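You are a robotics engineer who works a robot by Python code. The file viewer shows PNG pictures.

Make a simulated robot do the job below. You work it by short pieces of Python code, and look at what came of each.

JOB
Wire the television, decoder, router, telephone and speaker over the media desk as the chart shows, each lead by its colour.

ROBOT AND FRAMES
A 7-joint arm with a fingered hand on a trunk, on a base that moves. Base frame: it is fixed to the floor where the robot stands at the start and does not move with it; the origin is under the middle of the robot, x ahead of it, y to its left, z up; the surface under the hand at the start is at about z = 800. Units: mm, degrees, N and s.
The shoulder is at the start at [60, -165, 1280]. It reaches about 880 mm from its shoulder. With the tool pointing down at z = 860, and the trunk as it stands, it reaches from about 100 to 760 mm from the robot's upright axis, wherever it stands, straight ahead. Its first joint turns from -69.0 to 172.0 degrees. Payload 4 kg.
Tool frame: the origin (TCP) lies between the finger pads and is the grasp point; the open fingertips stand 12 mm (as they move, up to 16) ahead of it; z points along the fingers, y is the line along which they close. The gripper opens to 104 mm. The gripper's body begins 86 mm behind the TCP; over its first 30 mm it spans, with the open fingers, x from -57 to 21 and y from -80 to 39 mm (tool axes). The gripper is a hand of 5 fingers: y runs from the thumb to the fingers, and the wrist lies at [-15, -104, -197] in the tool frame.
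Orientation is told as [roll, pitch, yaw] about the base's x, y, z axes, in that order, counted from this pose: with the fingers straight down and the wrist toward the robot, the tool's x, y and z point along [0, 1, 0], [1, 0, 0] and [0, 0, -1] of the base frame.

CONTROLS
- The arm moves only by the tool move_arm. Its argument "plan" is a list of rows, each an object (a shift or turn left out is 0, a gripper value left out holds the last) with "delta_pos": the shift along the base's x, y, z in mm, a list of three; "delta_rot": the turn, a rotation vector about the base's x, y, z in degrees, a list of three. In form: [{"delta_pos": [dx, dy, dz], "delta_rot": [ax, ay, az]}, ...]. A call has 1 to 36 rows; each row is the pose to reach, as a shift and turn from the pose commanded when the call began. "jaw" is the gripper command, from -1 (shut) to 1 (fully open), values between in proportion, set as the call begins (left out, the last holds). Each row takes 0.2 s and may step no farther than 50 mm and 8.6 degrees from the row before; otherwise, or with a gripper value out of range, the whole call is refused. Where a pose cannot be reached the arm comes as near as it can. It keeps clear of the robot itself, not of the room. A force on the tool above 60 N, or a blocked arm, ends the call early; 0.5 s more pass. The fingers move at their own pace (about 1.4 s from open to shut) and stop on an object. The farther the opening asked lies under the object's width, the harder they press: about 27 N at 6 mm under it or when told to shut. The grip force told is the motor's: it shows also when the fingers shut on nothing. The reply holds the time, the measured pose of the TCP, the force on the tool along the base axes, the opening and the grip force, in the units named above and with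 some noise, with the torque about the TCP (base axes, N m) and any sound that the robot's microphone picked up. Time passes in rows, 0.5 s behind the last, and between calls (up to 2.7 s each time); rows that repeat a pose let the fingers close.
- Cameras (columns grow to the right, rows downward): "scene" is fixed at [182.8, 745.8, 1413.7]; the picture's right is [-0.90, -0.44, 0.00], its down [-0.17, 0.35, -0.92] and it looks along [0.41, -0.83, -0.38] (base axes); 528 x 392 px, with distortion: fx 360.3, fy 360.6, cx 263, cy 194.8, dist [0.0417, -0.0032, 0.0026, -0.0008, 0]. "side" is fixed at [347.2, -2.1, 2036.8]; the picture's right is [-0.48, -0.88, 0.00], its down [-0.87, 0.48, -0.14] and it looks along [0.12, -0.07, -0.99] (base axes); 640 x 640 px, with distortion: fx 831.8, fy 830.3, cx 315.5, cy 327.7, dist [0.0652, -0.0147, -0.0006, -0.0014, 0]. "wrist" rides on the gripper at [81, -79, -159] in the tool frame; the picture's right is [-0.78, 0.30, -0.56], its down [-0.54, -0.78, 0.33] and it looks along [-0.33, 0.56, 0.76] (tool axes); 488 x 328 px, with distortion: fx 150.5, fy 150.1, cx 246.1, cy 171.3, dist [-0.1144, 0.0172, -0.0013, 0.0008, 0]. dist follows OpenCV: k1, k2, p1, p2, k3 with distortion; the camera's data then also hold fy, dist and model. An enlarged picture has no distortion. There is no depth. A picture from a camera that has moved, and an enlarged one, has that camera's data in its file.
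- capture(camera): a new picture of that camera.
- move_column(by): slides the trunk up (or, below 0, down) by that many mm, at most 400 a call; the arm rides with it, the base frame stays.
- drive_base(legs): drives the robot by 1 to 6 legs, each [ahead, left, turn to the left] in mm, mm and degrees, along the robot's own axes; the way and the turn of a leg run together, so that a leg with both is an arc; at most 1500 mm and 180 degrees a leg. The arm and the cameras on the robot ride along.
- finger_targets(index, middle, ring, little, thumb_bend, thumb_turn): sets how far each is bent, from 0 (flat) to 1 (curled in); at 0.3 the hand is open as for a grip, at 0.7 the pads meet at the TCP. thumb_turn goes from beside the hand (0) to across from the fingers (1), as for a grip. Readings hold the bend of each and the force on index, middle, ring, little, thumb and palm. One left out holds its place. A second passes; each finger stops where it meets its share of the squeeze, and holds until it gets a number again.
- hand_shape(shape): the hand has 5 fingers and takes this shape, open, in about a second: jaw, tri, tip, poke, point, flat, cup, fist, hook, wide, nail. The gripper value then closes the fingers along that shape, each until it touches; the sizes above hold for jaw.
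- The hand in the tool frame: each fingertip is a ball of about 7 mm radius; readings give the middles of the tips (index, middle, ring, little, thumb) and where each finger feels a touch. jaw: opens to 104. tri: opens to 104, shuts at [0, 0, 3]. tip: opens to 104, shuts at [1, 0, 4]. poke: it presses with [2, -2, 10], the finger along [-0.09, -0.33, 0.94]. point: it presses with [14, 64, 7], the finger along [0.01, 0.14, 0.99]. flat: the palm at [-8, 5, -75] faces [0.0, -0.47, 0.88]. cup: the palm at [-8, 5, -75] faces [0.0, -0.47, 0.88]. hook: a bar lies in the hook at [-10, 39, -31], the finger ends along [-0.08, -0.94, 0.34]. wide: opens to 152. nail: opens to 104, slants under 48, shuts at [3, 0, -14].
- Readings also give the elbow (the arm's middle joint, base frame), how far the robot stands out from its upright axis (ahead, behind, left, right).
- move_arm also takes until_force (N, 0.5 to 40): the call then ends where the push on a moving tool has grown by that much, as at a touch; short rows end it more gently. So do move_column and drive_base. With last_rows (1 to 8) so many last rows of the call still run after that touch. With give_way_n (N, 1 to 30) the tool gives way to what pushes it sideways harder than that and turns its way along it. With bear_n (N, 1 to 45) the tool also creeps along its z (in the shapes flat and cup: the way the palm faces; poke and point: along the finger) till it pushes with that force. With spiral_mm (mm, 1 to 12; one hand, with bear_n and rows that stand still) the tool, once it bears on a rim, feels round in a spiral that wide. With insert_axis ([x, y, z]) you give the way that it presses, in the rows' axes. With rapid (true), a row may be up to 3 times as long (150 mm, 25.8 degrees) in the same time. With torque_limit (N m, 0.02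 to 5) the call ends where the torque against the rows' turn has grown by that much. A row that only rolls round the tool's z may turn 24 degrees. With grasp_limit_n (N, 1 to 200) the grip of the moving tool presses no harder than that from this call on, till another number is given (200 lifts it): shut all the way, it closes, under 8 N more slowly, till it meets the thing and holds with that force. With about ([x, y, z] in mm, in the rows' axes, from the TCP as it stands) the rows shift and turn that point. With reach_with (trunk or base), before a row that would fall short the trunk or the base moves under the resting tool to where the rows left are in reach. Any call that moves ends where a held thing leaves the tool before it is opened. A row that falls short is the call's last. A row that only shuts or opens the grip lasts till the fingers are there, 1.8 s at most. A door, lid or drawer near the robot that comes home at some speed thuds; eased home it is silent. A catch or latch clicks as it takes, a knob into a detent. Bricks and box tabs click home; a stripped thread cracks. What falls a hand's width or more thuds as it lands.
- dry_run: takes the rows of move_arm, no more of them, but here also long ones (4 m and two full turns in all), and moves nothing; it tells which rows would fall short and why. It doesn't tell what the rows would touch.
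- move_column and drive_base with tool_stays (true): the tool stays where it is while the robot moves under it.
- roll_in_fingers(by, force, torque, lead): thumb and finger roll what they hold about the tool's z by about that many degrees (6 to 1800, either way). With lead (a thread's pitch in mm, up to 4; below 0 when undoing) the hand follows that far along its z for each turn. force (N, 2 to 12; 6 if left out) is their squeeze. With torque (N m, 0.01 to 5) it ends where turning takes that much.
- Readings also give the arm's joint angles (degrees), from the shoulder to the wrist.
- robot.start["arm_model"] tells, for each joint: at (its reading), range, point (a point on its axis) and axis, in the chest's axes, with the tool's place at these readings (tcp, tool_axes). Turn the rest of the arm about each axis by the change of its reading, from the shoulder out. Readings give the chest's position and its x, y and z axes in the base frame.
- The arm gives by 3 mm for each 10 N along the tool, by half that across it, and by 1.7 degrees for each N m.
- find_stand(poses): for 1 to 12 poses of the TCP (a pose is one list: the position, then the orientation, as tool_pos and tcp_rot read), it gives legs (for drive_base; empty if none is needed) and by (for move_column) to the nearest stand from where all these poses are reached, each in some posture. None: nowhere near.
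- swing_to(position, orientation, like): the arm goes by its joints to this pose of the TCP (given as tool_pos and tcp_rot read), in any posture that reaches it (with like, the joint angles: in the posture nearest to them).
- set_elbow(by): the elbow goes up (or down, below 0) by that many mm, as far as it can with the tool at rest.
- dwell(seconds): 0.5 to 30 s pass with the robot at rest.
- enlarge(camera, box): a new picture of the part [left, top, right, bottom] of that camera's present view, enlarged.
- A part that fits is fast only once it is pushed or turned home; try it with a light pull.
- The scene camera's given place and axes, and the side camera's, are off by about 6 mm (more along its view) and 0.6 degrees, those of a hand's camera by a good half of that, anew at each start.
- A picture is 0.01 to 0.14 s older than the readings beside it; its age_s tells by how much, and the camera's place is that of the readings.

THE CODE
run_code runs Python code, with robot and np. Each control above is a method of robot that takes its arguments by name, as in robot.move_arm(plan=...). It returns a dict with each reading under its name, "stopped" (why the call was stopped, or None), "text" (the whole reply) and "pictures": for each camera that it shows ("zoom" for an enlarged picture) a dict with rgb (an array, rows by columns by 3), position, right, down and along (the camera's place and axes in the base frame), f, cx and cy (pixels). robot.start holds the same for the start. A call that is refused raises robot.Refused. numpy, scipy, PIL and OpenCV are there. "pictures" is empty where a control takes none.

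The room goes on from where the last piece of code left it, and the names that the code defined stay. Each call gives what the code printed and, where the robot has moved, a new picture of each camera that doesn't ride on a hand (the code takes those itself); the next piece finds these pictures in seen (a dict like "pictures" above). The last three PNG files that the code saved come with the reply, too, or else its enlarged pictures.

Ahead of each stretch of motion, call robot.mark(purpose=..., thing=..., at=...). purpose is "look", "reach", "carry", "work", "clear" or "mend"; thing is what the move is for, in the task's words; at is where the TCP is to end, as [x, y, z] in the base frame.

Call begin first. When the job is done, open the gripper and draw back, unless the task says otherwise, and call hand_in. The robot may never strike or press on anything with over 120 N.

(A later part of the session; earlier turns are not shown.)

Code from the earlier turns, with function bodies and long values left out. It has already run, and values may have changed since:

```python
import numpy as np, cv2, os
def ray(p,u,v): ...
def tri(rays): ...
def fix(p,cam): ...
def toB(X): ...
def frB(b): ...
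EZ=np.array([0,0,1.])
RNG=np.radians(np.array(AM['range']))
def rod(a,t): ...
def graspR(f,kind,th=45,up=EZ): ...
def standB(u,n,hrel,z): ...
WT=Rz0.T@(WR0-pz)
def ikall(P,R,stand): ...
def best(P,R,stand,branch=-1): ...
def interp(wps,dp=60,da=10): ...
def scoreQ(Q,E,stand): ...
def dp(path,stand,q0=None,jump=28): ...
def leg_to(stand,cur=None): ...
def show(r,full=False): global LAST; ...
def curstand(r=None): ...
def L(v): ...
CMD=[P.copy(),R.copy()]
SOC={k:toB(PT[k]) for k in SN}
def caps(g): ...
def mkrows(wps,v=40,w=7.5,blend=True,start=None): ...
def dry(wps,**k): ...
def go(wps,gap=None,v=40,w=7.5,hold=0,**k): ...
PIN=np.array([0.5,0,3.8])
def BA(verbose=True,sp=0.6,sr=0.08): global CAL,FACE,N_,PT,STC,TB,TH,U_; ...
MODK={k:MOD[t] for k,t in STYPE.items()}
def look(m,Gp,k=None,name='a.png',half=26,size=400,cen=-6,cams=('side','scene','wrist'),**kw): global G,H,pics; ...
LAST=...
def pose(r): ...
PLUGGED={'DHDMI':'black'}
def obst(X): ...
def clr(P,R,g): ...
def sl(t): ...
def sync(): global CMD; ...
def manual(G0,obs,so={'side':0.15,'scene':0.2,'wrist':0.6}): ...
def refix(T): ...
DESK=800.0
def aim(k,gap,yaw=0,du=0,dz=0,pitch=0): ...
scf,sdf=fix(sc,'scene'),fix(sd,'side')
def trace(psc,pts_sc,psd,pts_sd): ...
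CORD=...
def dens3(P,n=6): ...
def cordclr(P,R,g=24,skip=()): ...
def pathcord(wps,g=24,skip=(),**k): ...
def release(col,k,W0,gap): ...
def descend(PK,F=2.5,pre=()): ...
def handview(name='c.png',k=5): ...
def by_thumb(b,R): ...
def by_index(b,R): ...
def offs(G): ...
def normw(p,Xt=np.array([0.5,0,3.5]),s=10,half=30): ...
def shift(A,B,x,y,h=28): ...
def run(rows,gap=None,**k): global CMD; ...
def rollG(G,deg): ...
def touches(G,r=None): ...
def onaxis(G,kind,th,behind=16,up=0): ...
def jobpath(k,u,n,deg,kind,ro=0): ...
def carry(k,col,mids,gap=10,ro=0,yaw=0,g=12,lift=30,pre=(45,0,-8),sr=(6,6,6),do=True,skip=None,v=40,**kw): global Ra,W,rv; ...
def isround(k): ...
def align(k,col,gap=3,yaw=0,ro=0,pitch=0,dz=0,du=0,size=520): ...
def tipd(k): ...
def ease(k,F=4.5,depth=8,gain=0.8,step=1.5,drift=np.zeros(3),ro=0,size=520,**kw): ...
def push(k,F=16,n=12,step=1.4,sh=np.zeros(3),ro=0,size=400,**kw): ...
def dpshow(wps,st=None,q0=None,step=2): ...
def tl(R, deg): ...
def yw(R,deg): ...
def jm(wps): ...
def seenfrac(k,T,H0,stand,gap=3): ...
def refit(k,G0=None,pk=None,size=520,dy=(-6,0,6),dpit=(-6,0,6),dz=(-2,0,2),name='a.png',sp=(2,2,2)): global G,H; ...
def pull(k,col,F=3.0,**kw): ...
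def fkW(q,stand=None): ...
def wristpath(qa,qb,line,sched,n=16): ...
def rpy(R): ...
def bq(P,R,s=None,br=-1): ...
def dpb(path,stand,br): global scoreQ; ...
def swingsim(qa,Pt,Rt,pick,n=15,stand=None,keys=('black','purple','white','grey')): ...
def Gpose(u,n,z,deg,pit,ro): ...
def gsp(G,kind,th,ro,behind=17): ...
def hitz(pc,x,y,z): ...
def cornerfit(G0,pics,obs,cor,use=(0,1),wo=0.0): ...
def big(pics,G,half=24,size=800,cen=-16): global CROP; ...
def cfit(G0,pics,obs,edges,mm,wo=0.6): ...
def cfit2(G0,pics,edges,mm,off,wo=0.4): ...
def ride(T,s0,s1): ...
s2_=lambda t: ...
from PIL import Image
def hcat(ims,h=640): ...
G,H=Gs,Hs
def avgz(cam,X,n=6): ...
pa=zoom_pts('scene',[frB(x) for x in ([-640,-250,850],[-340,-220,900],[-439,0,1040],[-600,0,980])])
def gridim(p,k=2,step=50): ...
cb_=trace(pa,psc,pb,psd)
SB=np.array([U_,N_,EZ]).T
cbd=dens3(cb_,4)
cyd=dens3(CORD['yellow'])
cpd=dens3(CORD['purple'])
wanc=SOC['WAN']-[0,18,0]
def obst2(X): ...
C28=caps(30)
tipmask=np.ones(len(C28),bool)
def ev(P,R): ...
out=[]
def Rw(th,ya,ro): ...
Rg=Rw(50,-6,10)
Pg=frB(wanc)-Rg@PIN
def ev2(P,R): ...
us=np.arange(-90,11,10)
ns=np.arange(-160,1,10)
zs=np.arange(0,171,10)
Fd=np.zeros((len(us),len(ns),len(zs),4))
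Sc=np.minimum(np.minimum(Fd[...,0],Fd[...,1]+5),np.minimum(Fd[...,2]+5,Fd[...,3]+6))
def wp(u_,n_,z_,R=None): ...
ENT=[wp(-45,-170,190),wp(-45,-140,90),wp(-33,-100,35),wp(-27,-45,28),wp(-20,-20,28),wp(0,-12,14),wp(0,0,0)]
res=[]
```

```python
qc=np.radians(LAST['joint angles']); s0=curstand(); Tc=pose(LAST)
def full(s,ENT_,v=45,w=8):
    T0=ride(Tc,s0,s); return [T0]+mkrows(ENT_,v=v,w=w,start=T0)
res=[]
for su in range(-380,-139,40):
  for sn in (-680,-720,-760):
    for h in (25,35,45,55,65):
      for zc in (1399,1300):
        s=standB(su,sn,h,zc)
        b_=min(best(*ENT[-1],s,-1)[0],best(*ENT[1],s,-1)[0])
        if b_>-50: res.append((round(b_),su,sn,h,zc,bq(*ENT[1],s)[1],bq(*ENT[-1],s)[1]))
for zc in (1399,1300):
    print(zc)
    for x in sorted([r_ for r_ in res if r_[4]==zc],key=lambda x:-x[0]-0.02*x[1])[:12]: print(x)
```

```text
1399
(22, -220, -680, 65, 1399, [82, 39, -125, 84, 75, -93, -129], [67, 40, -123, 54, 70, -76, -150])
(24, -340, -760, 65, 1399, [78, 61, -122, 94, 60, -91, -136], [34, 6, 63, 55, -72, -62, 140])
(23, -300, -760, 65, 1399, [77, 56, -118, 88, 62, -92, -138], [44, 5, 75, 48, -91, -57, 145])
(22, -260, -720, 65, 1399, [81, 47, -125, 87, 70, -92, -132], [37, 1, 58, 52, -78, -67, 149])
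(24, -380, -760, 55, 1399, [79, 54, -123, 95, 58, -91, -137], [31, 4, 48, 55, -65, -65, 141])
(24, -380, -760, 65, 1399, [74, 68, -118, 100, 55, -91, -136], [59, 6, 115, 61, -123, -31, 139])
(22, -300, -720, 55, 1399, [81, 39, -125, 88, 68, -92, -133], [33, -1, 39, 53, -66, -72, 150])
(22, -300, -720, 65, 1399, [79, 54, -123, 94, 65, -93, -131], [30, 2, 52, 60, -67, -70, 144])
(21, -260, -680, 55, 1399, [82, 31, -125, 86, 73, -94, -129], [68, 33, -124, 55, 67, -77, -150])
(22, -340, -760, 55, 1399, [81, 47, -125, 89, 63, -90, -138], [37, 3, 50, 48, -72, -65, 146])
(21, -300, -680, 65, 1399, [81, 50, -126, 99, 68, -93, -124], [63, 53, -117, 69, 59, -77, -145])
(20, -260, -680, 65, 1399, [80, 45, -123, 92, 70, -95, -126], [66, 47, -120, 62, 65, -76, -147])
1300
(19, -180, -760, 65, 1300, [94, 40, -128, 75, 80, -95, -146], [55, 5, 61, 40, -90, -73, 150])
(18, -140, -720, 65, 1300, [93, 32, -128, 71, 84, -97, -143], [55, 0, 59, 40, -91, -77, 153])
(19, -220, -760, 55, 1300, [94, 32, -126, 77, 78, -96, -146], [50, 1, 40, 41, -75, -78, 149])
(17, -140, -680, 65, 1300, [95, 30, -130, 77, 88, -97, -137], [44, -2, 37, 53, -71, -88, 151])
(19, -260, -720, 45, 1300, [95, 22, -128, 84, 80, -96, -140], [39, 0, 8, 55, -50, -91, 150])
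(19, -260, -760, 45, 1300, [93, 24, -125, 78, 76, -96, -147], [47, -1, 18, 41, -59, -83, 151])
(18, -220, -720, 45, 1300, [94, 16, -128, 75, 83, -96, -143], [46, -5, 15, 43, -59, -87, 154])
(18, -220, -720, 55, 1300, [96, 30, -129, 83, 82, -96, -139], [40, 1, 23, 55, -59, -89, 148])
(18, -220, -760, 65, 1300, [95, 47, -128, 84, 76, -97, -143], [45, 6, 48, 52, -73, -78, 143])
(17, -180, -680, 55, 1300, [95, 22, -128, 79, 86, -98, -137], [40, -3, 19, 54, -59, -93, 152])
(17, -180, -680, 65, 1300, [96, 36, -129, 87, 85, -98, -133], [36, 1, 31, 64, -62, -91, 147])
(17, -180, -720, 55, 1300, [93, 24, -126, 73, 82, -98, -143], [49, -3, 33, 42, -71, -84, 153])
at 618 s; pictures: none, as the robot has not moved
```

```python
def dp2(path,stand,q0,jump=22,skip=3):
    Qs=[];back=[];V=None
    for t,(P,R) in enumerate(path):
        Q,E=ikall(P,R,stand)
        if not len(Q): return -99,None
        s=scoreQ(Q,E,stand)+(25 if t<skip else 0)
        if V is None:
            V=np.where(np.abs(Q-q0).max(1)<np.radians(jump+8),s,-99); back.append(None)
        else:
            D=np.degrees(np.abs(Q[:,None]-Qs[-1][None]).max(2)); W=np.where(D<jump,V[None]-D*1e-2,-99); j=W.argmax(1); V=np.minimum(W.max(1),s); back.append(j)
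        Qs.append(Q)
    i=V.argmax(); v=V[i]; out=[]
    for k in range(len(path)-1,-1,-1):
        out.append(Qs[k][i])
        if k: i=back[k][i]
    return v,np.degrees(np.array(out[::-1]))
RNG0=RNG.copy(); print(np.degrees(RNG0).round(1).tolist())
Tst=(Tc[0]+N_*14,Tc[1])
res=[]
for su,sn,h,zc in [(-300,-720,55,1399),(-300,-720,45,1399),(-330,-720,45,1399),(-330,-720,55,1399),(-260,-700,55,1399),(-260,-700,45,1399),(-260,-720,65,1399),(-300,-700,50,1399),(-260,-720,45,1320),(-300,-720,45,1320),(-220,-700,50,1320)]:
    s=standB(su,sn,h,zc); T0=ride(Tst,s0,s); path=[T0]+mkrows(ENT,v=35,w=7,start=T0)
    v,qs=dp2(path,s,qc)
    print((su,sn,h,zc),round(v),toB(ride(Tc,s0,s)[0]).round(),clr(*ride(Tc,s0,s),26),None if qs is None else qs[::5].round().astype(int).tolist(), None if qs is None else qs[-1].round().tolist())
```

```text
[[-66.0, 170.0], [-23.0, 147.0], [-147.0, 147.0], [2.0, 144.0], [-164.0, 164.0], [-115.0, 115.0], [-172.0, 172.0]]
(-300, -720, 55, 1399) -99 [-324. -133. 1168.] (112.9, 2, 99.0) [[-25, 122, -11, 131, -126, 82, 21], [-61, 145, 21, 114, -98, 80, 48], [93, 30, -146, 89, -99, 79, 51], [79, 32, -145, 60, -100, 67, 31]] [75.0, 32.0, -144.0, 53.0, -99.0, 64.0, 28.0]
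(-300, -720, 45, 1399) -99 [-222. -138. 1168.] (95.6, 2, 99.0) [[-34, 146, -18, 131, -121, 60, 36], [-58, 145, 20, 119, 77, -81, -136], [89, 29, -122, 93, -107, 100, 46], [81, 18, -143, 64, -100, 74, 36]] [73.0, 18.0, -145.0, 42.0, -95.0, 65.0, 21.0]
(-330, -720, 45, 1399) -99 [-252. -138. 1168.] (115.0, 2, 99.0) [[-34, 146, -18, 131, -121, 60, 36], [-59, 145, 21, 119, 77, -81, -135], [99, 22, -144, 95, -98, 82, 50], [72, 30, -121, 63, -119, 82, 29]] [74.0, 23.0, -143.0, 50.0, -101.0, 65.0, 25.0]
(-330, -720, 55, 1399) -99 [-354. -133. 1168.] (112.9, 2, 99.0) [[-25, 122, -11, 131, -126, 82, 21], [-62, 146, 21, 114, -97, 79, 52], [77, 44, -122, 89, -118, 91, 46], [69, 43, -124, 62, -118, 73, 29]] [76.0, 35.0, -147.0, 59.0, -101.0, 63.0, 31.0]
(-260, -700, 55, 1399) -99 [-284. -113. 1168.] (92.9, 2, 99.0) [[-25, 122, -11, 131, -126, 82, 21], [-60, 146, 21, 115, -98, 81, 46], [84, 35, -121, 89, -108, 98, 48], [72, 32, -123, 60, -113, 82, 32]] [74.0, 26.0, -145.0, 49.0, -94.0, 66.0, 28.0]
(-260, -700, 45, 1399) -99 [-182. -118. 1168.] (60.6, 2, 99.0) [[-34, 146, -18, 131, -121, 60, 36], [-57, 145, 21, 120, 77, -82, -137], [93, 24, -123, 94, -101, 102, 47], [73, 20, -120, 66, -115, 91, 37], [71, 12, -146, 37, -91, 68, 20]] [71.0, 12.0, -146.0, 37.0, -91.0, 68.0, 20.0]
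(-260, -720, 65, 1399) -99 [-385. -146. 1168.] (123.2, 2, 99.0) [[-25, 122, -11, 131, -126, 82, 21], [-60, 147, 14, 109, -90, 75, 50], [88, 39, -144, 83, -100, 78, 48], [67, 46, -121, 56, -113, 74, 28]] [74.0, 39.0, -145.0, 52.0, -95.0, 64.0, 28.0]
(-300, -700, 50, 1399) -99 [-273. -113. 1168.] (94.6, 2, 99.0) [[-34, 146, -18, 131, -121, 60, 36], [-59, 145, 21, 119, 79, -81, -133], [98, 23, -145, 94, -95, 82, 53], [72, 32, -122, 65, -117, 83, 33]] [75.0, 26.0, -145.0, 54.0, -99.0, 66.0, 30.0]
(-260, -720, 45, 1320) -99 [-182. -138. 1089.] (86.6, 1, 99.0) [[-25, 122, -11, 131, -126, 82, 21], [-51, 145, 20, 120, -99, 82, 38], [100, 28, -119, 95, -99, 108, 42], [83, 24, -121, 74, -111, 94, 34], [84, 18, -145, 51, -94, 72, 21]] [84.0, 18.0, -145.0, 51.0, -94.0, 72.0, 21.0]
(-300, -720, 45, 1320) -99 [-222. -138. 1089.] (94.9, 2, 99.0) [[-25, 122, -11, 131, -126, 82, 21], [-51, 145, 20, 121, -99, 82, 40], [99, 31, -122, 99, -101, 104, 44], [93, 22, -145, 76, -97, 77, 37]] [86.0, 25.0, -144.0, 61.0, -99.0, 72.0, 25.0]
(-220, -700, 50, 1320) -99 [-193. -113. 1089.] (63.6, 1, 99.0) [[-25, 122, -11, 131, -126, 82, 21], [-51, 146, 21, 119, -98, 83, 39], [34, -23, 5, 92, 102, 115, -50], [83, 25, -121, 72, -108, 95, 37], [84, 19, -146, 51, -91, 73, 23]] [84.0, 19.0, -146.0, 51.0, -91.0, 73.0, 23.0]
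at 618 s; pictures: none, as the robot has not moved
```

```python
RNG=RNG0+np.radians([-4,4])
try:
  for su,sn,h,zc in [(-300,-720,55,1399),(-330,-720,45,1399),(-330,-720,55,1399),(-260,-700,55,1399),(-260,-720,65,1399),(-300,-700,50,1399),(-300,-760,55,1399),(-260,-720,45,1320),(-300,-720,45,1320),(-260,-740,55,1320)]:
    s=standB(su,sn,h,zc); T0=ride(Tc,s0,s); path=[T0]+mkrows(ENT,v=30,w=6,start=T0)
    v,qs=dp2(path,s,qc,jump=25,skip=6)
    print((su,sn,h,zc),round(v)-4,len(path),None if qs is None else qs[::4].round().astype(int).tolist(), None if qs is None else qs[-1].round().tolist())
finally: RNG=RNG0.copy()
```

```text
(-300, -720, 55, 1399) -103 20 [[-24, 122, -12, 134, -127, 83, 23], [-65, 123, 34, 122, -115, 99, 37], [91, 44, -122, 102, -108, 103, 49], [79, 39, -125, 85, -113, 90, 45], [71, 39, -122, 63, -117, 80, 30]] [76.0, 30.0, -149.0, 53.0, -95.0, 63.0, 28.0]
(-330, -720, 45, 1399) -103 22 [[-35, 149, -19, 134, -122, 58, 41], [-49, 148, 6, 126, -107, 72, 45], [-69, 149, 34, 111, -99, 87, 49], [83, 34, -120, 93, -114, 99, 45], [72, 31, -121, 73, -120, 87, 36], [67, 31, -118, 53, -122, 76, 23]] [75.0, 22.0, -147.0, 50.0, -98.0, 64.0, 26.0]
(-330, -720, 55, 1399) -103 19 [[-24, 122, -12, 134, -127, 83, 23], [-66, 123, 34, 122, -115, 98, 40], [89, 47, -124, 104, -111, 100, 50], [75, 44, -122, 85, -119, 88, 44], [57, 47, -97, 65, -133, 85, 24]] [78.0, 34.0, -151.0, 59.0, -98.0, 61.0, 32.0]
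(-260, -700, 55, 1399) -103 21 [[-24, 122, -12, 134, -127, 83, 23], [-64, 123, 34, 123, -115, 99, 36], [95, 40, -124, 103, -104, 103, 49], [81, 34, -121, 85, -110, 96, 47], [58, 36, -94, 64, -133, 95, 28], [75, 25, -150, 49, -91, 65, 28]] [75.0, 25.0, -150.0, 49.0, -91.0, 65.0, 28.0]
(-260, -720, 65, 1399) -103 19 [[-24, 122, -12, 134, -127, 83, 23], [-63, 122, 31, 118, -112, 97, 40], [105, 39, -150, 98, -93, 83, 53], [87, 37, -148, 79, -97, 74, 47], [79, 38, -150, 59, -93, 64, 32]] [75.0, 37.0, -149.0, 52.0, -92.0, 62.0, 28.0]
(-300, -700, 50, 1399) -103 22 [[-35, 149, -19, 134, -122, 58, 41], [-49, 148, 6, 126, -105, 72, 46], [-70, 149, 34, 110, -96, 87, 52], [83, 34, -121, 93, -111, 99, 49], [73, 32, -121, 74, -117, 87, 40], [69, 33, -124, 57, -116, 76, 28]] [77.0, 24.0, -149.0, 54.0, -96.0, 64.0, 30.0]
(-300, -760, 55, 1399) -103 20 [[-24, 122, -12, 134, -127, 83, 23], [-64, 122, 33, 119, -116, 97, 35], [92, 45, -123, 96, -110, 100, 43], [77, 41, -121, 78, -116, 89, 38], [70, 37, -122, 53, -114, 76, 23]] [71.0, 28.0, -148.0, 39.0, -89.0, 61.0, 17.0]
(-260, -720, 45, 1320) -103 24 [[-24, 122, -12, 134, -127, 83, 23], [-52, 125, 26, 127, -114, 97, 31], [-60, 149, 34, 113, 86, -90, -139], [102, 25, -122, 93, -97, 104, 42], [86, 25, -120, 80, -109, 98, 38], [81, 24, -123, 60, -111, 87, 24]] [85.0, 17.0, -149.0, 51.0, -90.0, 70.0, 21.0]
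(-300, -720, 45, 1320) -103 23 [[-24, 122, -12, 134, -127, 83, 23], [-52, 125, 26, 128, -114, 97, 32], [-60, 148, 34, 114, 86, -90, -137], [114, 17, -148, 98, -84, 82, 45], [99, 17, -151, 83, -91, 75, 42], [66, 36, -94, 66, -135, 96, 17]] [87.0, 23.0, -148.0, 61.0, -96.0, 69.0, 26.0]
(-260, -740, 55, 1320) -103 21 [[-35, 149, -19, 134, -122, 58, 41], [-44, 148, 6, 122, -98, 72, 39], [-62, 149, 33, 101, -87, 89, 42], [75, 43, -99, 87, -122, 111, 34], [93, 29, -148, 69, -94, 75, 32], [86, 30, -150, 55, -91, 68, 22]] [86.0, 30.0, -150.0, 55.0, -91.0, 68.0, 22.0]
at 618 s; pictures: none, as the robot has not moved
```

```python
def dpbr(path,stand,jump=20):
    Qs=[];back=[];V=None
    for t,(P,R) in enumerate(path):
        Q,E=ikall(P,R,stand)
        if not len(Q): return -99,None
        Qd=np.degrees(Q); k_=(Qd[:,5]<0)&(Qd[:,6]>60)&(np.abs(Qd[:,2])<95); Q=Q[k_];E=E[k_]
        if not len(Q): return -90-t*0.01,None
        s=scoreQ(Q,E,stand)
        if V is None: V=s; back.append(None)
        else:
            D=np.degrees(np.abs(Q[:,None]-Qs[-1][None]).max(2)); W=np.where(D<jump,V[None]-D*1e-2,-99); j=W.argmax(1); V=np.minimum(W.max(1),s); back.append(j)
        Qs.append(Q)
    i=V.argmax(); v=V[i]; out=[]
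    for k in range(len(path)-1,-1,-1):
        out.append(Qs[k][i])
        if k: i=back[k][i]
    return v,np.degrees(np.array(out[::-1]))
res=[]
for su in (-220,-260,-300,-340):
 for sn in (-700,-740,-780):
  for h in (35,45,55,65):
   for zc in (1399,1320):
    s=standB(su,sn,h,zc); path=[ENT[1]]+mkrows(ENT[2:],v=25,start=ENT[1])+[wp(0,10,0)]
    v,qs=dpbr(path,s)
    if qs is not None: res.append((round(v),su,sn,h,zc,qs[0].round().astype(int).tolist(),qs[-2].round().astype(int).tolist()))
for zc in (1399,1320):
    for x in sorted([r_ for r_ in res if r_[4]==zc],key=lambda x:-x[0])[:10]: print(x)
```

```text
(14, -300, -780, 65, 1399, [26, -9, 40, 85, -66, -87, 136], [30, 23, 21, 40, -38, -76, 158])
(12, -260, -740, 55, 1399, [25, -8, 13, 77, -59, -100, 149], [45, 1, 52, 34, -85, -67, 158])
(11, -260, -740, 65, 1399, [26, -12, 34, 84, -68, -92, 141], [33, 11, 36, 46, -57, -76, 155])
(11, -300, -780, 55, 1399, [26, -8, 22, 79, -61, -93, 142], [47, 8, 55, 28, -85, -63, 157])
(10, -220, -700, 55, 1399, [26, -11, 8, 74, -59, -104, 154], [45, -5, 49, 36, -85, -70, 161])
(10, -220, -700, 65, 1399, [25, -12, 25, 82, -66, -98, 148], [32, 8, 28, 48, -54, -82, 159])
(10, -220, -740, 65, 1399, [27, -6, 23, 76, -61, -99, 149], [46, 7, 63, 33, -89, -66, 159])
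(10, -340, -780, 65, 1399, [26, -12, 48, 91, -68, -81, 130], [27, 18, 38, 49, -49, -72, 149])
(9, -260, -700, 45, 1399, [24, -11, -5, 76, -54, -106, 155], [40, -3, 15, 37, -58, -78, 162])
(9, -260, -780, 65, 1399, [28, -5, 32, 78, -63, -92, 143], [47, 14, 65, 27, -89, -63, 158])
(16, -220, -780, 65, 1320, [36, -6, 30, 79, -69, -99, 137], [42, 19, 22, 40, -46, -84, 154])
(16, -260, -780, 65, 1320, [32, -6, 32, 87, -67, -99, 132], [35, 17, 29, 51, -48, -84, 147])
(16, -300, -780, 65, 1320, [27, -5, 33, 94, -65, -98, 128], [32, 15, 38, 59, -53, -81, 140])
(14, -300, -780, 55, 1320, [29, -9, 22, 88, -64, -100, 132], [36, 14, 17, 52, -44, -85, 148])
(13, -260, -780, 55, 1320, [34, -10, 21, 80, -66, -100, 136], [43, 13, 15, 41, -46, -84, 153])
(13, -340, -780, 55, 1320, [25, -7, 23, 95, -62, -100, 128], [33, 10, 29, 59, -51, -81, 140])
(13, -340, -780, 65, 1320, [27, -9, 41, 100, -67, -92, 121], [30, 12, 47, 66, -56, -77, 133])
(12, -260, -740, 65, 1320, [27, -9, 27, 93, -67, -103, 133], [30, 11, 31, 63, -51, -88, 144])
(12, -300, -780, 45, 1320, [31, -10, 8, 81, -60, -103, 137], [44, 9, 3, 40, -41, -84, 154])
(12, -340, -780, 45, 1320, [27, -11, 12, 88, -61, -101, 132], [38, 10, 9, 51, -42, -84, 148])
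at 618 s; pictures: none, as the robot has not moved
```

```python
def allcl(P,R):
    X=toB(P+C28[:,:3]@R.T); d=(obst2(X)-C28[:,3]).min()
    cc=cordclr(P,R,28); k_=min(cc,key=lambda k:cc[k][0]); return round(d),k_,cc[k_][0]
for cand in [(-275,-738,57,1399),(-260,-740,55,1399),(-290,-740,60,1399)]:
    s=standB(*cand); path=[ENT[1]]+mkrows(ENT[2:],v=25,start=ENT[1])+[wp(0,10,0)]
    v,qs=dpbr(path,s); print(cand,round(v),qs[[0,3,-2]].round().tolist(),np.round(leg_to(s),1))
    print(' drive',[allcl(*ride(Tc,s0,tuple(np.array(s0)*(1-t)+np.array(s)*t))) for t in np.linspace(0,1,6)])
    qa=np.degrees(qc)
    for t in np.linspace(0,1,9):
        P,R,pts=fkW(qa+(qs[0]-qa)*t,s); print('  ',toB(P).round(),allcl(P,R),'elb',pts[3].round())
```

```text
(-275, -738, 57, 1399) 9 [[24.0, -14.0, 24.0, 82.0, -67.0, -93.0, 143.0], [25.0, -6.0, 23.0, 72.0, -60.0, -90.0, 150.0], [33.0, 13.0, 12.0, 43.0, -42.0, -80.0, 161.0]] [162.1 209.4  22.2]
 drive [(85, 'red', 158), (99, 'black', 105), (79, 'black', 61), (78, 'purple', 53), (97, 'purple', 76), (131, 'purple', 159)]
   [-320. -157. 1174.] (135, 'purple', 163) elb [ -47. -291. 1343.]
   [-316. -108. 1178.] (88, 'purple', 146) elb [ -42. -315. 1281.]
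   [-302.  -70. 1169.] (52, 'purple', 126) elb [ -57. -342. 1219.]
   [-289.  -48. 1144.] (32, 'purple', 105) elb [ -91. -371. 1163.]
   [-287.  -42. 1106.] (27, 'purple', 90) elb [-141. -401. 1119.]
   [-306.  -53. 1061.] (35, 'purple', 42) elb [-203. -433. 1089.]
   [-350.  -77. 1019.] (21, 'purple', 2) elb [-272. -468. 1076.]
   [-418. -114.  990.] (53, 'blue', -12) elb [-341. -505. 1082.]
   [-504. -161.  982.] (61, 'blue', 36) elb [-405. -545. 1104.]
(-260, -740, 55, 1399) 12 [[25.0, -8.0, 13.0, 77.0, -59.0, -100.0, 149.0], [28.0, -8.0, 22.0, 66.0, -62.0, -89.0, 152.0], [45.0, 1.0, 52.0, 34.0, -85.0, -67.0, 158.0]] [146.2 202.7  20.2]
 drive [(85, 'red', 158), (97, 'black', 111), (86, 'black', 62), (83, 'purple', 55), (86, 'purple', 58), (132, 'purple', 129)]
   [-284. -158. 1174.] (136, 'purple', 133) elb [ -17. -301. 1343.]
   [-275. -111. 1170.] (92, 'purple', 110) elb [ -13. -324. 1284.]
   [-261.  -77. 1153.] (60, 'purple', 85) elb [ -28. -348. 1224.]
   [-253.  -58. 1123.] (44, 'purple', 67) elb [ -61. -372. 1171.]
   [-260.  -54. 1082.] (38, 'black', 66) elb [-110. -398. 1127.]
   [-289.  -64. 1039.] (21, 'purple', 35) elb [-170. -424. 1096.]
   [-341.  -86. 1003.] (25, 'purple', 7) elb [-238. -452. 1082.]
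   [-415. -118.  982.] (60, 'blue', -9) elb [-307. -483. 1084.]
   [-504. -161.  982.] (61, 'blue', 36) elb [-372. -517. 1102.]
(-290, -740, 60, 1399) 7 [[24.0, -16.0, 32.0, 87.0, -70.0, -89.0, 139.0], [24.0, -8.0, 31.0, 76.0, -63.0, -86.0, 145.0], [31.0, 9.0, 32.0, 49.0, -56.0, -76.0, 153.0]] [177.6 217.2  25.2]
 drive [(85, 'red', 158), (104, 'black', 98), (74, 'black', 55), (75, 'purple', 44), (121, 'purple', 105), (135, 'blue', 159)]
   [-365. -162. 1174.] (139, 'blue', 165) elb [ -86. -282. 1343.]
   [-368. -112. 1184.] (90, 'purple', 161) elb [ -79. -306. 1280.]
   [-355.  -71. 1184.] (52, 'purple', 149) elb [ -93. -335. 1217.]
   [-337.  -46. 1166.] (28, 'purple', 130) elb [-126. -366. 1161.]
   [-327.  -37. 1131.] (22, 'purple', 98) elb [-175. -400. 1116.]
   [-336.  -46. 1086.] (30, 'purple', 52) elb [-236. -437. 1087.]
   [-368.  -71. 1039.] (15, 'purple', 14) elb [-303. -476. 1075.]
   [-425. -110. 1001.] (47, 'blue', -6) elb [-370. -518. 1081.]
   [-504. -161.  982.] (61, 'blue', 36) elb [-431. -563. 1105.]
at 618 s; pictures: none, as the robot has not moved
```

```python
import time
def dpq(path,stand,q0,jump=20):
    Qs=[];back=[];V=None
    for t,(P,R) in enumerate(path):
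        Q,E=ikall(P,R,stand)
        if not len(Q): return -99,None
        Qd=np.degrees(Q); k_=(Qd[:,5]<0)&(Qd[:,6]>60)&(np.abs(Qd[:,2])<95); Q=Q[k_];E=E[k_]
        if not len(Q): return -90+t*0.1,None
        s=scoreQ(Q,E,stand)-4+max(0,14-3.5*t)
        if V is None: V=np.where(np.abs(Q-q0).max(1)<np.radians(16),s,-80); back.append(None)
        else:
            D=np.degrees(np.abs(Q[:,None]-Qs[-1][None]).max(2)); W=np.where(D<jump,V[None]-D*1e-2,-70+t*0.1); j=W.argmax(1); V=np.minimum(W.max(1),s); back.append(j)
        Qs.append(Q)
    i=V.argmax(); v=V[i]; out=[]
    for k in range(len(path)-1,-1,-1):
        out.append(Qs[k][i])
        if k: i=back[k][i]
    return v,np.degrees(np.array(out[::-1]))
def mk(x):
    s=standB(x[0],x[1],x[2],1399); T0=ride(Tc,s0,s)
    W=[(frB(x[3:6]),Rw(x[6],x[7],x[8])),(frB(x[9:12]),Rw(x[12],x[13],x[14]))]+ENT[2:]
    return s,T0,W
def sco(x):
    s,T0,W=mk(x); path=[T0]+mkrows(W,v=35,w=7,start=T0)+[wp(0,10,0)]
    v,qs=dpq(path,s,qc)
    if qs is None: return v,None,None
    cl=min(min(a[0]-5,a[2]) for a in (allcl(*p_) for p_ in path[:-9:1]))
    return min(v,15)+min(cl-22,0)*0.7-0.15*len(path)-0.03*abs(x[2]-35),(v,cl,len(path)),qs
x=np.array([-270,-738,56, -400,-130,1110,42,15,0, -503,-140,1020,45,5,5],float)
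sg=np.array([15,4,4, 25,20,20,5,6,6, 10,15,15,4,5,5.]); rs_=np.random.default_rng(0)
RNG=RNG0+np.radians([-4,4])
try:
    b_=sco(x); print(b_[:2]); t0=time.time(); it=0
    while time.time()-t0<100:
        y=x+sg*rs_.normal(size=15)*(rs_.random(15)<0.35); y[1]=np.clip(y[1],-745,-700); y[0]=max(y[0],-330); y[2]=min(y[2],65)
        c_=sco(y); it+=1
        if c_[0]>b_[0]: x,b_=y,c_
finally: RNG=RNG0.copy()
print(it,x.round(),b_[:2]); print(b_[2].round().astype(int))
```

```text
(np.float64(-73.72999999999999), (np.float64(-68.3), 19, 18))
483 [-330. -740.   60. -425. -140. 1119.   48.   39.    6. -500. -164. 1013.   39.   17.   18.] (np.float64(10.073739461530943), (np.float64(13.368190636692587), 22, 17))
[[ -27   79   14  134   31 -114  170]
 [ -29   75   16  133   25 -111  165]
 [ -32   67   18  132   17 -102  157]
 [ -28   60   14  130   10  -96  152]
 [ -18   48    6  126   -1  -99  151]
 [ -12   40    1  122   -9 -100  154]
 [  -8   31   -1  117  -18  -99  156]
 [  -5   24   -1  111  -24  -98  158]
 [   0   18    2  103  -29  -99  155]
 [   5   16    4   94  -31 -100  156]
 [  10   14    5   84  -32 -101  158]
 [  14   14    8   76  -33  -98  157]
 [  18   18    8   69  -31  -94  158]
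 [  19   18   11   64  -32  -89  156]
 [  20   20   11   60  -31  -86  157]
 [  22   19   14   57  -33  -83  157]
 [  23   20   13   54  -33  -82  157]]
at 618 s; pictures: none, as the robot has not moved
```

```python
s,T0,WW=mk(x); lg=leg_to(s); print(lg)
def arcst(t):
    a=np.radians(lg[2]*t); V=np.array([[np.sin(a)/a,-(1-np.cos(a))/a],[(1-np.cos(a))/a,np.sin(a)/a]]) if a>1e-6 else np.eye(2)
    d=rod(EZ,np.radians(s0[2]))[:2,:2]@V@(np.array(lg[:2])*t); return (s0[0]+d[0],s0[1]+d[1],s0[2]+lg[2]*t,s0[3])
cl=[allcl(*ride(Tc,s0,arcst(t))) for t in np.linspace(0,1,11)]; print(cl)
print('table corner',hitz(sdf,50,538,815).round(),hitz(sdf,151,490,0).round())
assert min(c[0] for c in cl)>50 and min(c[2] for c in cl)>35
robot.mark(purpose='mend',thing='blue plug in ROUTER WAN',at=L(Pg))
r=robot.drive_base(legs=[lg]); show(r); sync(); print(curstand(),s)
```

```text
[207.11696603023088, 244.54181405171636, 25.016066273921993]
[(85, 'red', 158), (78, 'black', 137), (94, 'black', 88), (69, 'black', 54), (57, 'black', 43), (61, 'purple', 43), (60, 'purple', 41), (92, 'purple', 81), (113, 'purple', 130), (122, 'purple', 160), (134, 'blue', 150)]
table corner [-523. -465.  815.] [-539. -439.    0.]
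t 621.0 stop: None | B [-404.3 -159.5 1168.6] F(u,n,z) [ 0.1  0.1 -0.1] gap 24.6 grip 0.1 q [-28, 80, 14, 135, 32, -116, 171] elb [-128. -281. 1340.]
(86.2, 320.4, 36.9, 1398.5) (np.float64(86.2527960750682), np.float64(322.62861529002043), np.float64(36.01606627392199), 1399)
at 621 s; pictures: scene, side
```

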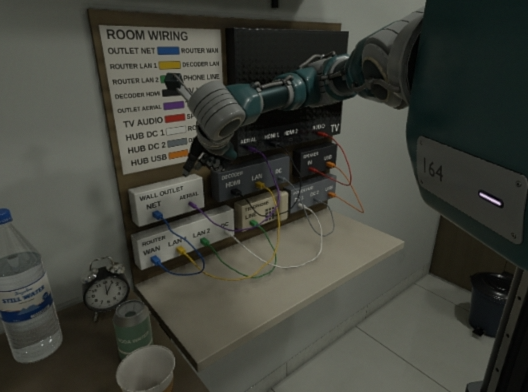

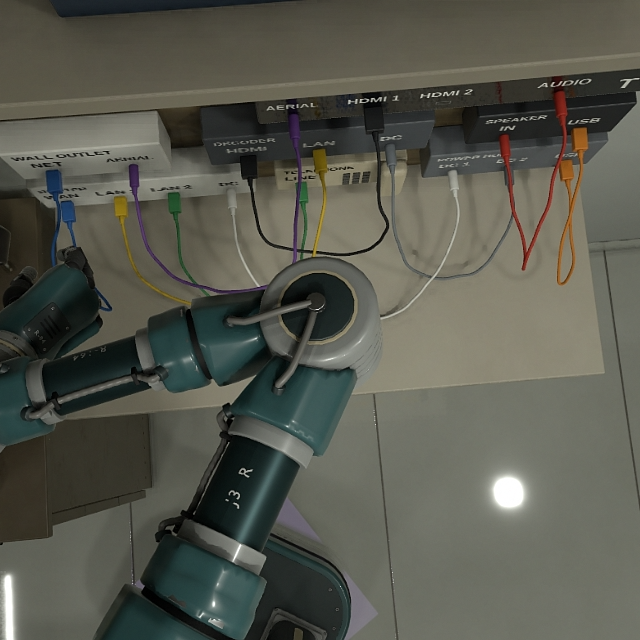

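```python
print(dry(WW+[wp(0,10,0)],v=35,w=7))
rows=mkrows(WW[:3],v=35,w=7); print([allcl(*p_) for p_ in rows])
def wristcl(P,R):
    X=toB(P+R@WT); o=[]
    for c,rr,top in(((-593,-218),36,938),((-592,-50),55,975),((-742,-66),48,1130),((-622,-348),50,920)):
        o.append(round(np.hypot(max(np.hypot(X[0]-c[0],X[1]-c[1])-rr,0),max(X[2]-top,0))))
    return X.round().tolist(),o
for p_ in mkrows(WW,v=35,w=7)[::2]+[ENT[-1]]: print(wristcl(*p_))
```

```text
15 rows: every row is in reach
True
[(131, 'blue', 140), (121, 'blue', 116), (107, 'blue', 90), (94, 'blue', 63), (89, 'blue', 38), (91, 'blue', 24), (84, 'blue', 22), (66, 'blue', 20), (54, 'blue', 15), (45, 'blue', 18), (40, 'blue', 21), (38, 'blue', 22)]
([-432.0, -320.0, 1306.0], [399, 420, 394, 411])
([-417.0, -312.0, 1255.0], [357, 382, 381, 371])
([-469.0, -327.0, 1198.0], [291, 334, 337, 297])
([-518.0, -331.0, 1147.0], [231, 291, 299, 234])
([-560.0, -286.0, 1111.0], [177, 228, 237, 195])
([-581.0, -226.0, 1082.0], [144, 162, 179, 180])
([-563.0, -169.0, 1070.0], [134, 116, 158, 204])
([-551.0, -150.0, 1050.0], [120, 92, 161, 206])
([-551.0, -150.0, 1050.0], [120, 92, 161, 206])
at 621 s; pictures: scene, side
```

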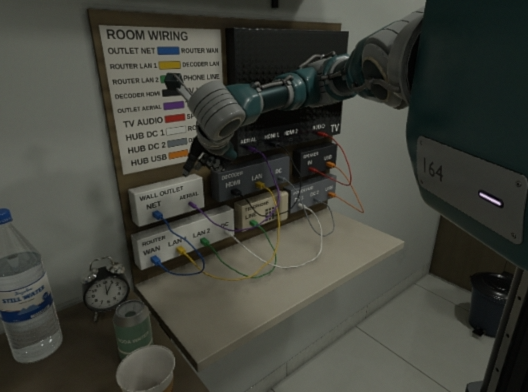

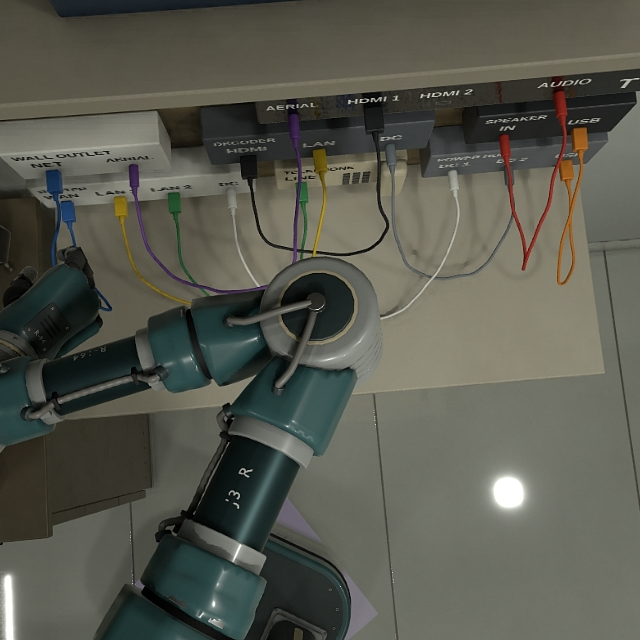

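```python
W1=[(WW[0][0]-U_*10+EZ*5,WW[0][1]),(WW[1][0]-U_*10,WW[1][1]),ENT[2]]
print([allcl(*p_) for p_ in mkrows(W1,v=32,w=7)]); assert dry(W1,v=32,w=7)
robot.mark(purpose='mend',thing='blue plug in ROUTER WAN',at=L(Pg))
r=go(W1,gap=30,v=32,w=7)
a=robot.enlarge(camera='scene',box=[70,150,240,330])['pictures']['zoom']['rgb']
c=robot.capture(camera='wrist')['pictures']['wrist']['rgb']
Image.fromarray(np.clip((hcat([a,c],700)/255.)**0.7*255,0,255).astype(np.uint8)).save('b.png')
look(MODK['WAN'],aim('WAN',-11.0,yaw=2,pitch=2),'WAN','a.png',sr=(2,2,2),sp=(2,0.8,0.8),size=520)
```

```text
[(131, 'blue', 141), (121, 'blue', 116), (109, 'blue', 90), (96, 'blue', 65), (90, 'blue', 43), (93, 'blue', 31), (82, 'blue', 29), (64, 'blue', 27), (51, 'blue', 20), (44, 'blue', 20), (40, 'blue', 21), (38, 'blue', 22)]
12 rows: every row is in reach
   (off by [-0.39  2.27 -0.78] 0.0 deg)
t 624.4 stop: None | B [-492.  -118.6  926.6] F(u,n,z) [ 0.7 -0.3  0.8] gap 29.5 grip 0.0 q [12, 13, 7, 81, -34, -101, 158] elb [-338. -455. 1080.]
   > joints allow a turn about the tool's z of: [180.0, -210.0]
tip du -0.53 dn 11.42 dz -0.73 | yaw 2.4 pitch 2.8 roll 0.6 {'sd': array([0.24, 0.21, 0.55, 0.59, 0.8 , 0.36]), 'inl': 155.9, 'n': 275, 'off': [[0.0, 0.0], [-0.3, 0.2]], 'next': [142.9, 140.6, 139.1]}
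at 624 s; pictures: scene, side, b.png, a.png
```

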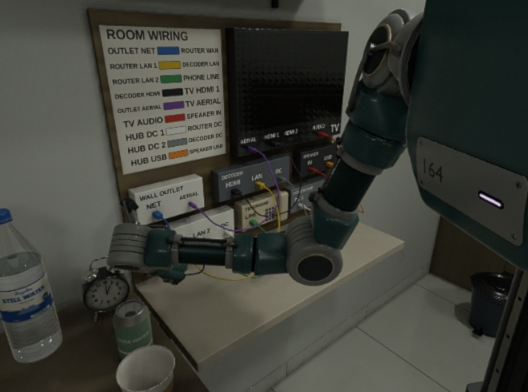

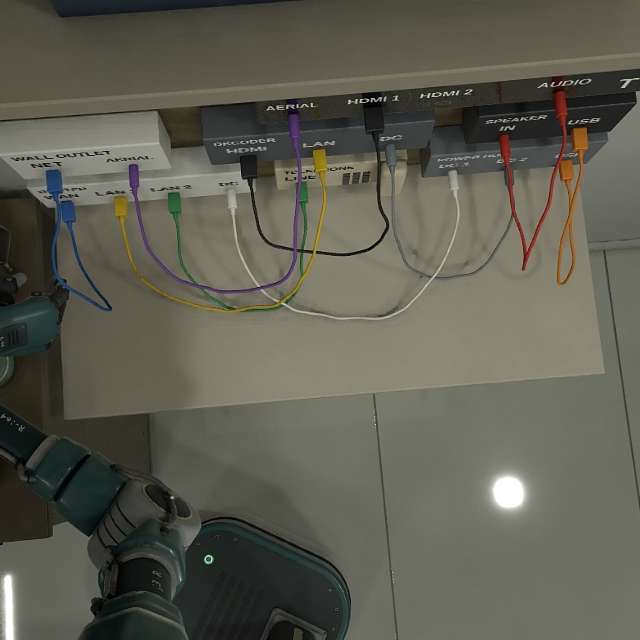

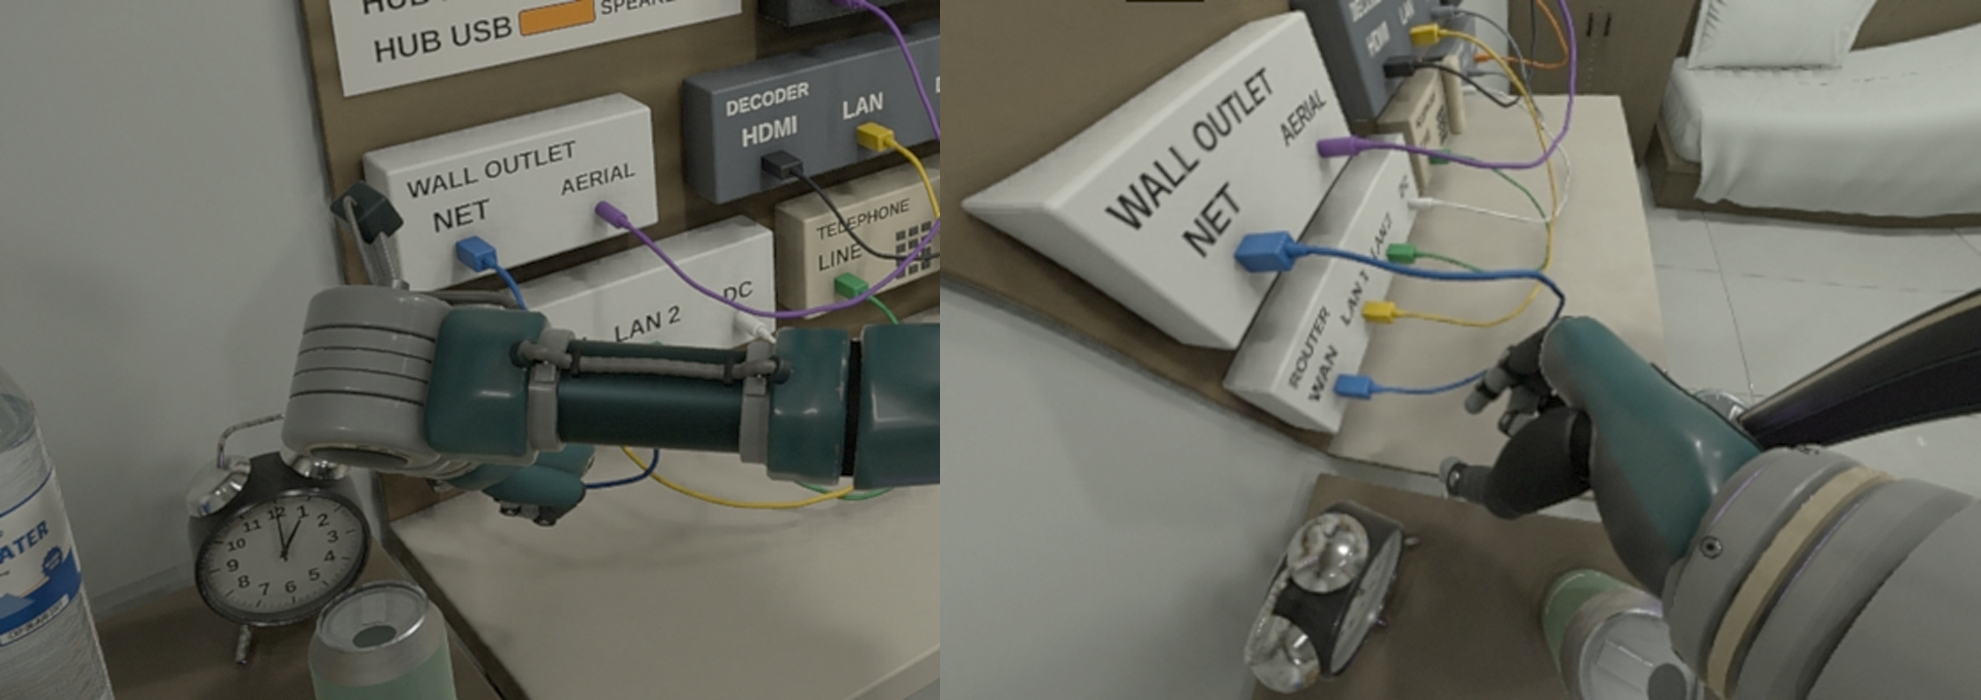

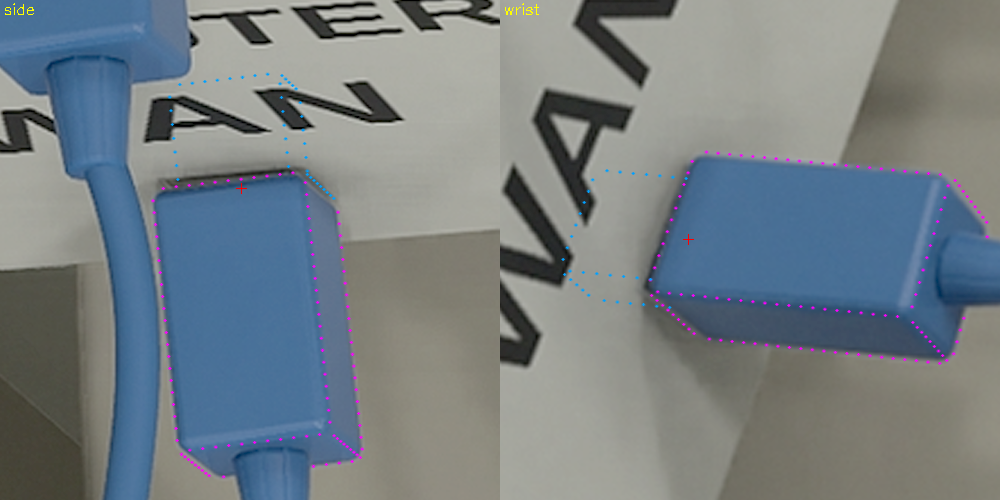

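```python
pw_=fix(robot.capture(camera='wrist')['pictures']['wrist'],'wrist'); kk=700/328
for nm_,ps_,pw2 in(('right bell',(460/3,470/3),((1325-940)/kk,548/kk)),('left bell',(285/3,510/3),((1280-940)/kk,655/kk)),('can top',(556/3,752/3),((1632-940)/kk,660/kk))):
    X_,e_=tri([ray(pa,*ps_),ray(pw_,*pw2)]); print(nm_,toB(X_).round(),np.round(e_,1))
Rf=Rw(50,0,5); GW=G
W2=[wp(-28,-45,28),wp(-22,-20,29,Rw(50,-4,8)),wp(-2,-9,17,Rf)]
for p_ in mkrows(W2+[wp(0,0,0,Rf)],v=12,w=4): print(toB(p_[0]).round(),np.round(ev2(*p_),1))
dry(W2+[wp(0,0,0,Rf),wp(0,12,0,Rf)],v=20)
```

```text
right bell [-568.  -57.  938.] [0.8 0.8]
left bell [-621.  -50.  941.] [0.1 0.1]
can top [-592. -211.  932.] [1.7 1.7]
[-491. -115.  927.] [35.8 18.9 93.6 77.9]
[-490. -105.  925.] [29.1 13.6 89.4 67. ]
[-489.  -94.  924.] [23.3 10.2 85.  56.1]
[-488.  -83.  923.] [18.5  9.7 80.6 45.3]
[-487.  -72.  921.] [14.9 11.5 76.2 34.6]
[-485.  -61.  921.] [13.3 11.5 71.7 24.4]
[-483.  -50.  921.] [13.8 10.8 67.1 15.4]
[-479.  -41.  920.] [17.4  9.  61.7  8.6]
[-471.  -36.  916.] [22.   3.5 53.   2.8]
[-464.  -31.  910.] [21.4  1.5 44.1  2.1]
[-460.  -26.  902.] [17.6  7.8 38.   4.4]
[-459.  -22.  895.] [14.   9.7 34.5  5.3]
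[-459.  -21.  892.] [12.4  6.8 32.6  5.6]
9 rows: every row is in reach
at 624 s; pictures: scene, side
```

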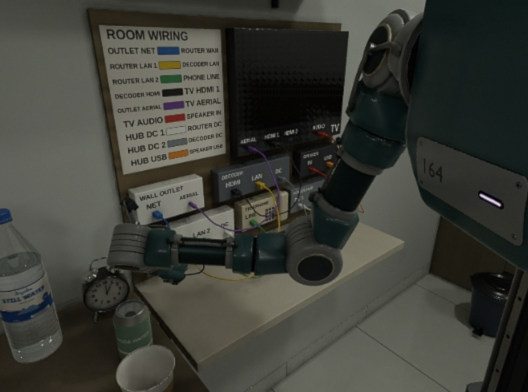

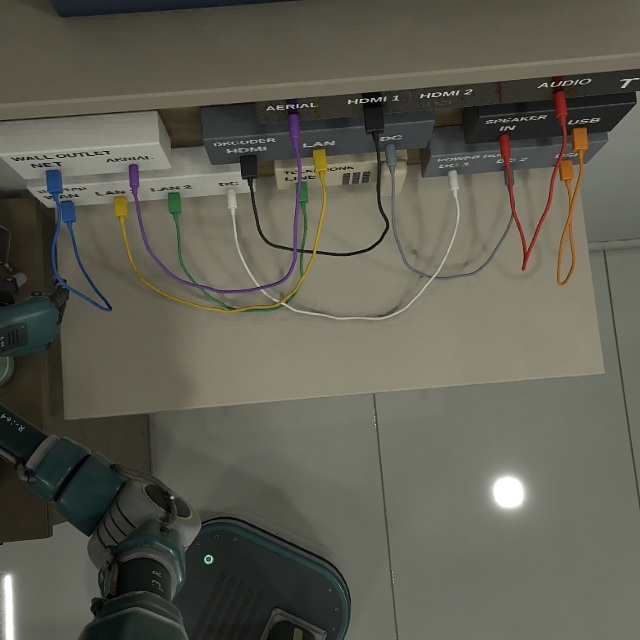

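```python
def mkW(y): return [wp(*y[0:3],Rw(50,-5,9)),wp(*y[3:6],Rw(50,-2,7)),wp(0,y[6],y[7],Rf)]
def sc2(y):
    E_=np.array([ev2(*p_) for p_ in interp([tuple(CMD)]+mkW(y)+[wp(0,-2,5,Rf)],4,3)]); c_=np.minimum(np.minimum(E_[:,0]-3,E_[:,1]+1),E_[:,3]+3)
    return -np.log(np.exp(-c_/1.5).sum())*1.5,E_.min(0)
y=np.array([-28,-45,22,-8,-35,18,-12,10.]); b_=sc2(y); t0=time.time()
while time.time()-t0<25:
    z_=y+rs_.normal(size=8)*3*(rs_.random(8)<0.5); c_=sc2(z_)
    if c_[0]>b_[0]: y,b_=z_,c_
print(y.round(),b_)
W2=mkW(y)
for p_ in mkrows(W2,v=14,w=4): print(toB(p_[0]).round(),np.round(ev2(*p_),1))
```

```text
[-29. -50.  22. -12. -41.  18. -35.   9.] (np.float64(2.8363150882248287), array([14.24,  4.36, 34.69,  5.59]))
[-491. -114.  926.] [35.1 18.5 92.9 76.6]
[-490. -101.  922.] [27.3 13.5 87.  63.1]
[-489.  -88.  919.] [20.7 12.6 80.9 49.6]
[-487.  -76.  915.] [16.8 15.4 74.5 36.8]
[-480.  -67.  913.] [20.5  8.3 64.7 26.8]
[-469.  -61.  908.] [29.6  3.9 51.9 19.9]
[-461.  -58.  904.] [32.6  4.9 42.9 17.9]
[-459.  -56.  901.] [28.7  6.1 39.  17.9]
at 624 s; pictures: none, as the robot has not moved
```

```python
W2b=W2+[wp(0.5,-22,5,Rf)]
r=go(W2b,v=14,w=4)
look(MODK['WAN'],GW,'WAN','a.png',sr=(2,2,2),sp=(1.5,0.8,0.8),size=520,half=36,cen=-18); print(offs(G),touches(G))
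c=robot.capture(camera='wrist')['pictures']['wrist']['rgb']; b=robot.enlarge(camera='side',box=[0,150,160,340])['pictures']['zoom']['rgb']
Image.fromarray(np.clip((hcat([b,c],700)/255.)**0.7*255,0,255).astype(np.uint8)).save('b.png')
```

```text
t 626.7 stop: None | B [-458.   -43.   897.7] F(u,n,z) [-0.3  0.5  0.5] gap 29.5 grip 0.1 q [16, 18, 12, 66, -35, -87, 152] elb [-336. -419. 1096.]
   > joints allow a turn about the tool's z of: [180.0, -360.0]
tip du -1.13 dn 11.64 dz -1.80 | yaw 2.9 pitch 3.5 roll 0.4 {'sd': array([0.23, 0.21, 0.56, 0.59, 0.77, 0.35]), 'inl': 158.1, 'n': 264, 'off': [[0.0, -0.1], [0.4, 0.8]], 'next': [157.0, 157.0, 156.6]}
tips [[-40.7, -21.3, 8.7], [-38.5, 23.6, 12.2]] | pinch line above axis 10.31 None
at 627 s; pictures: scene, side, a.png, b.png
```

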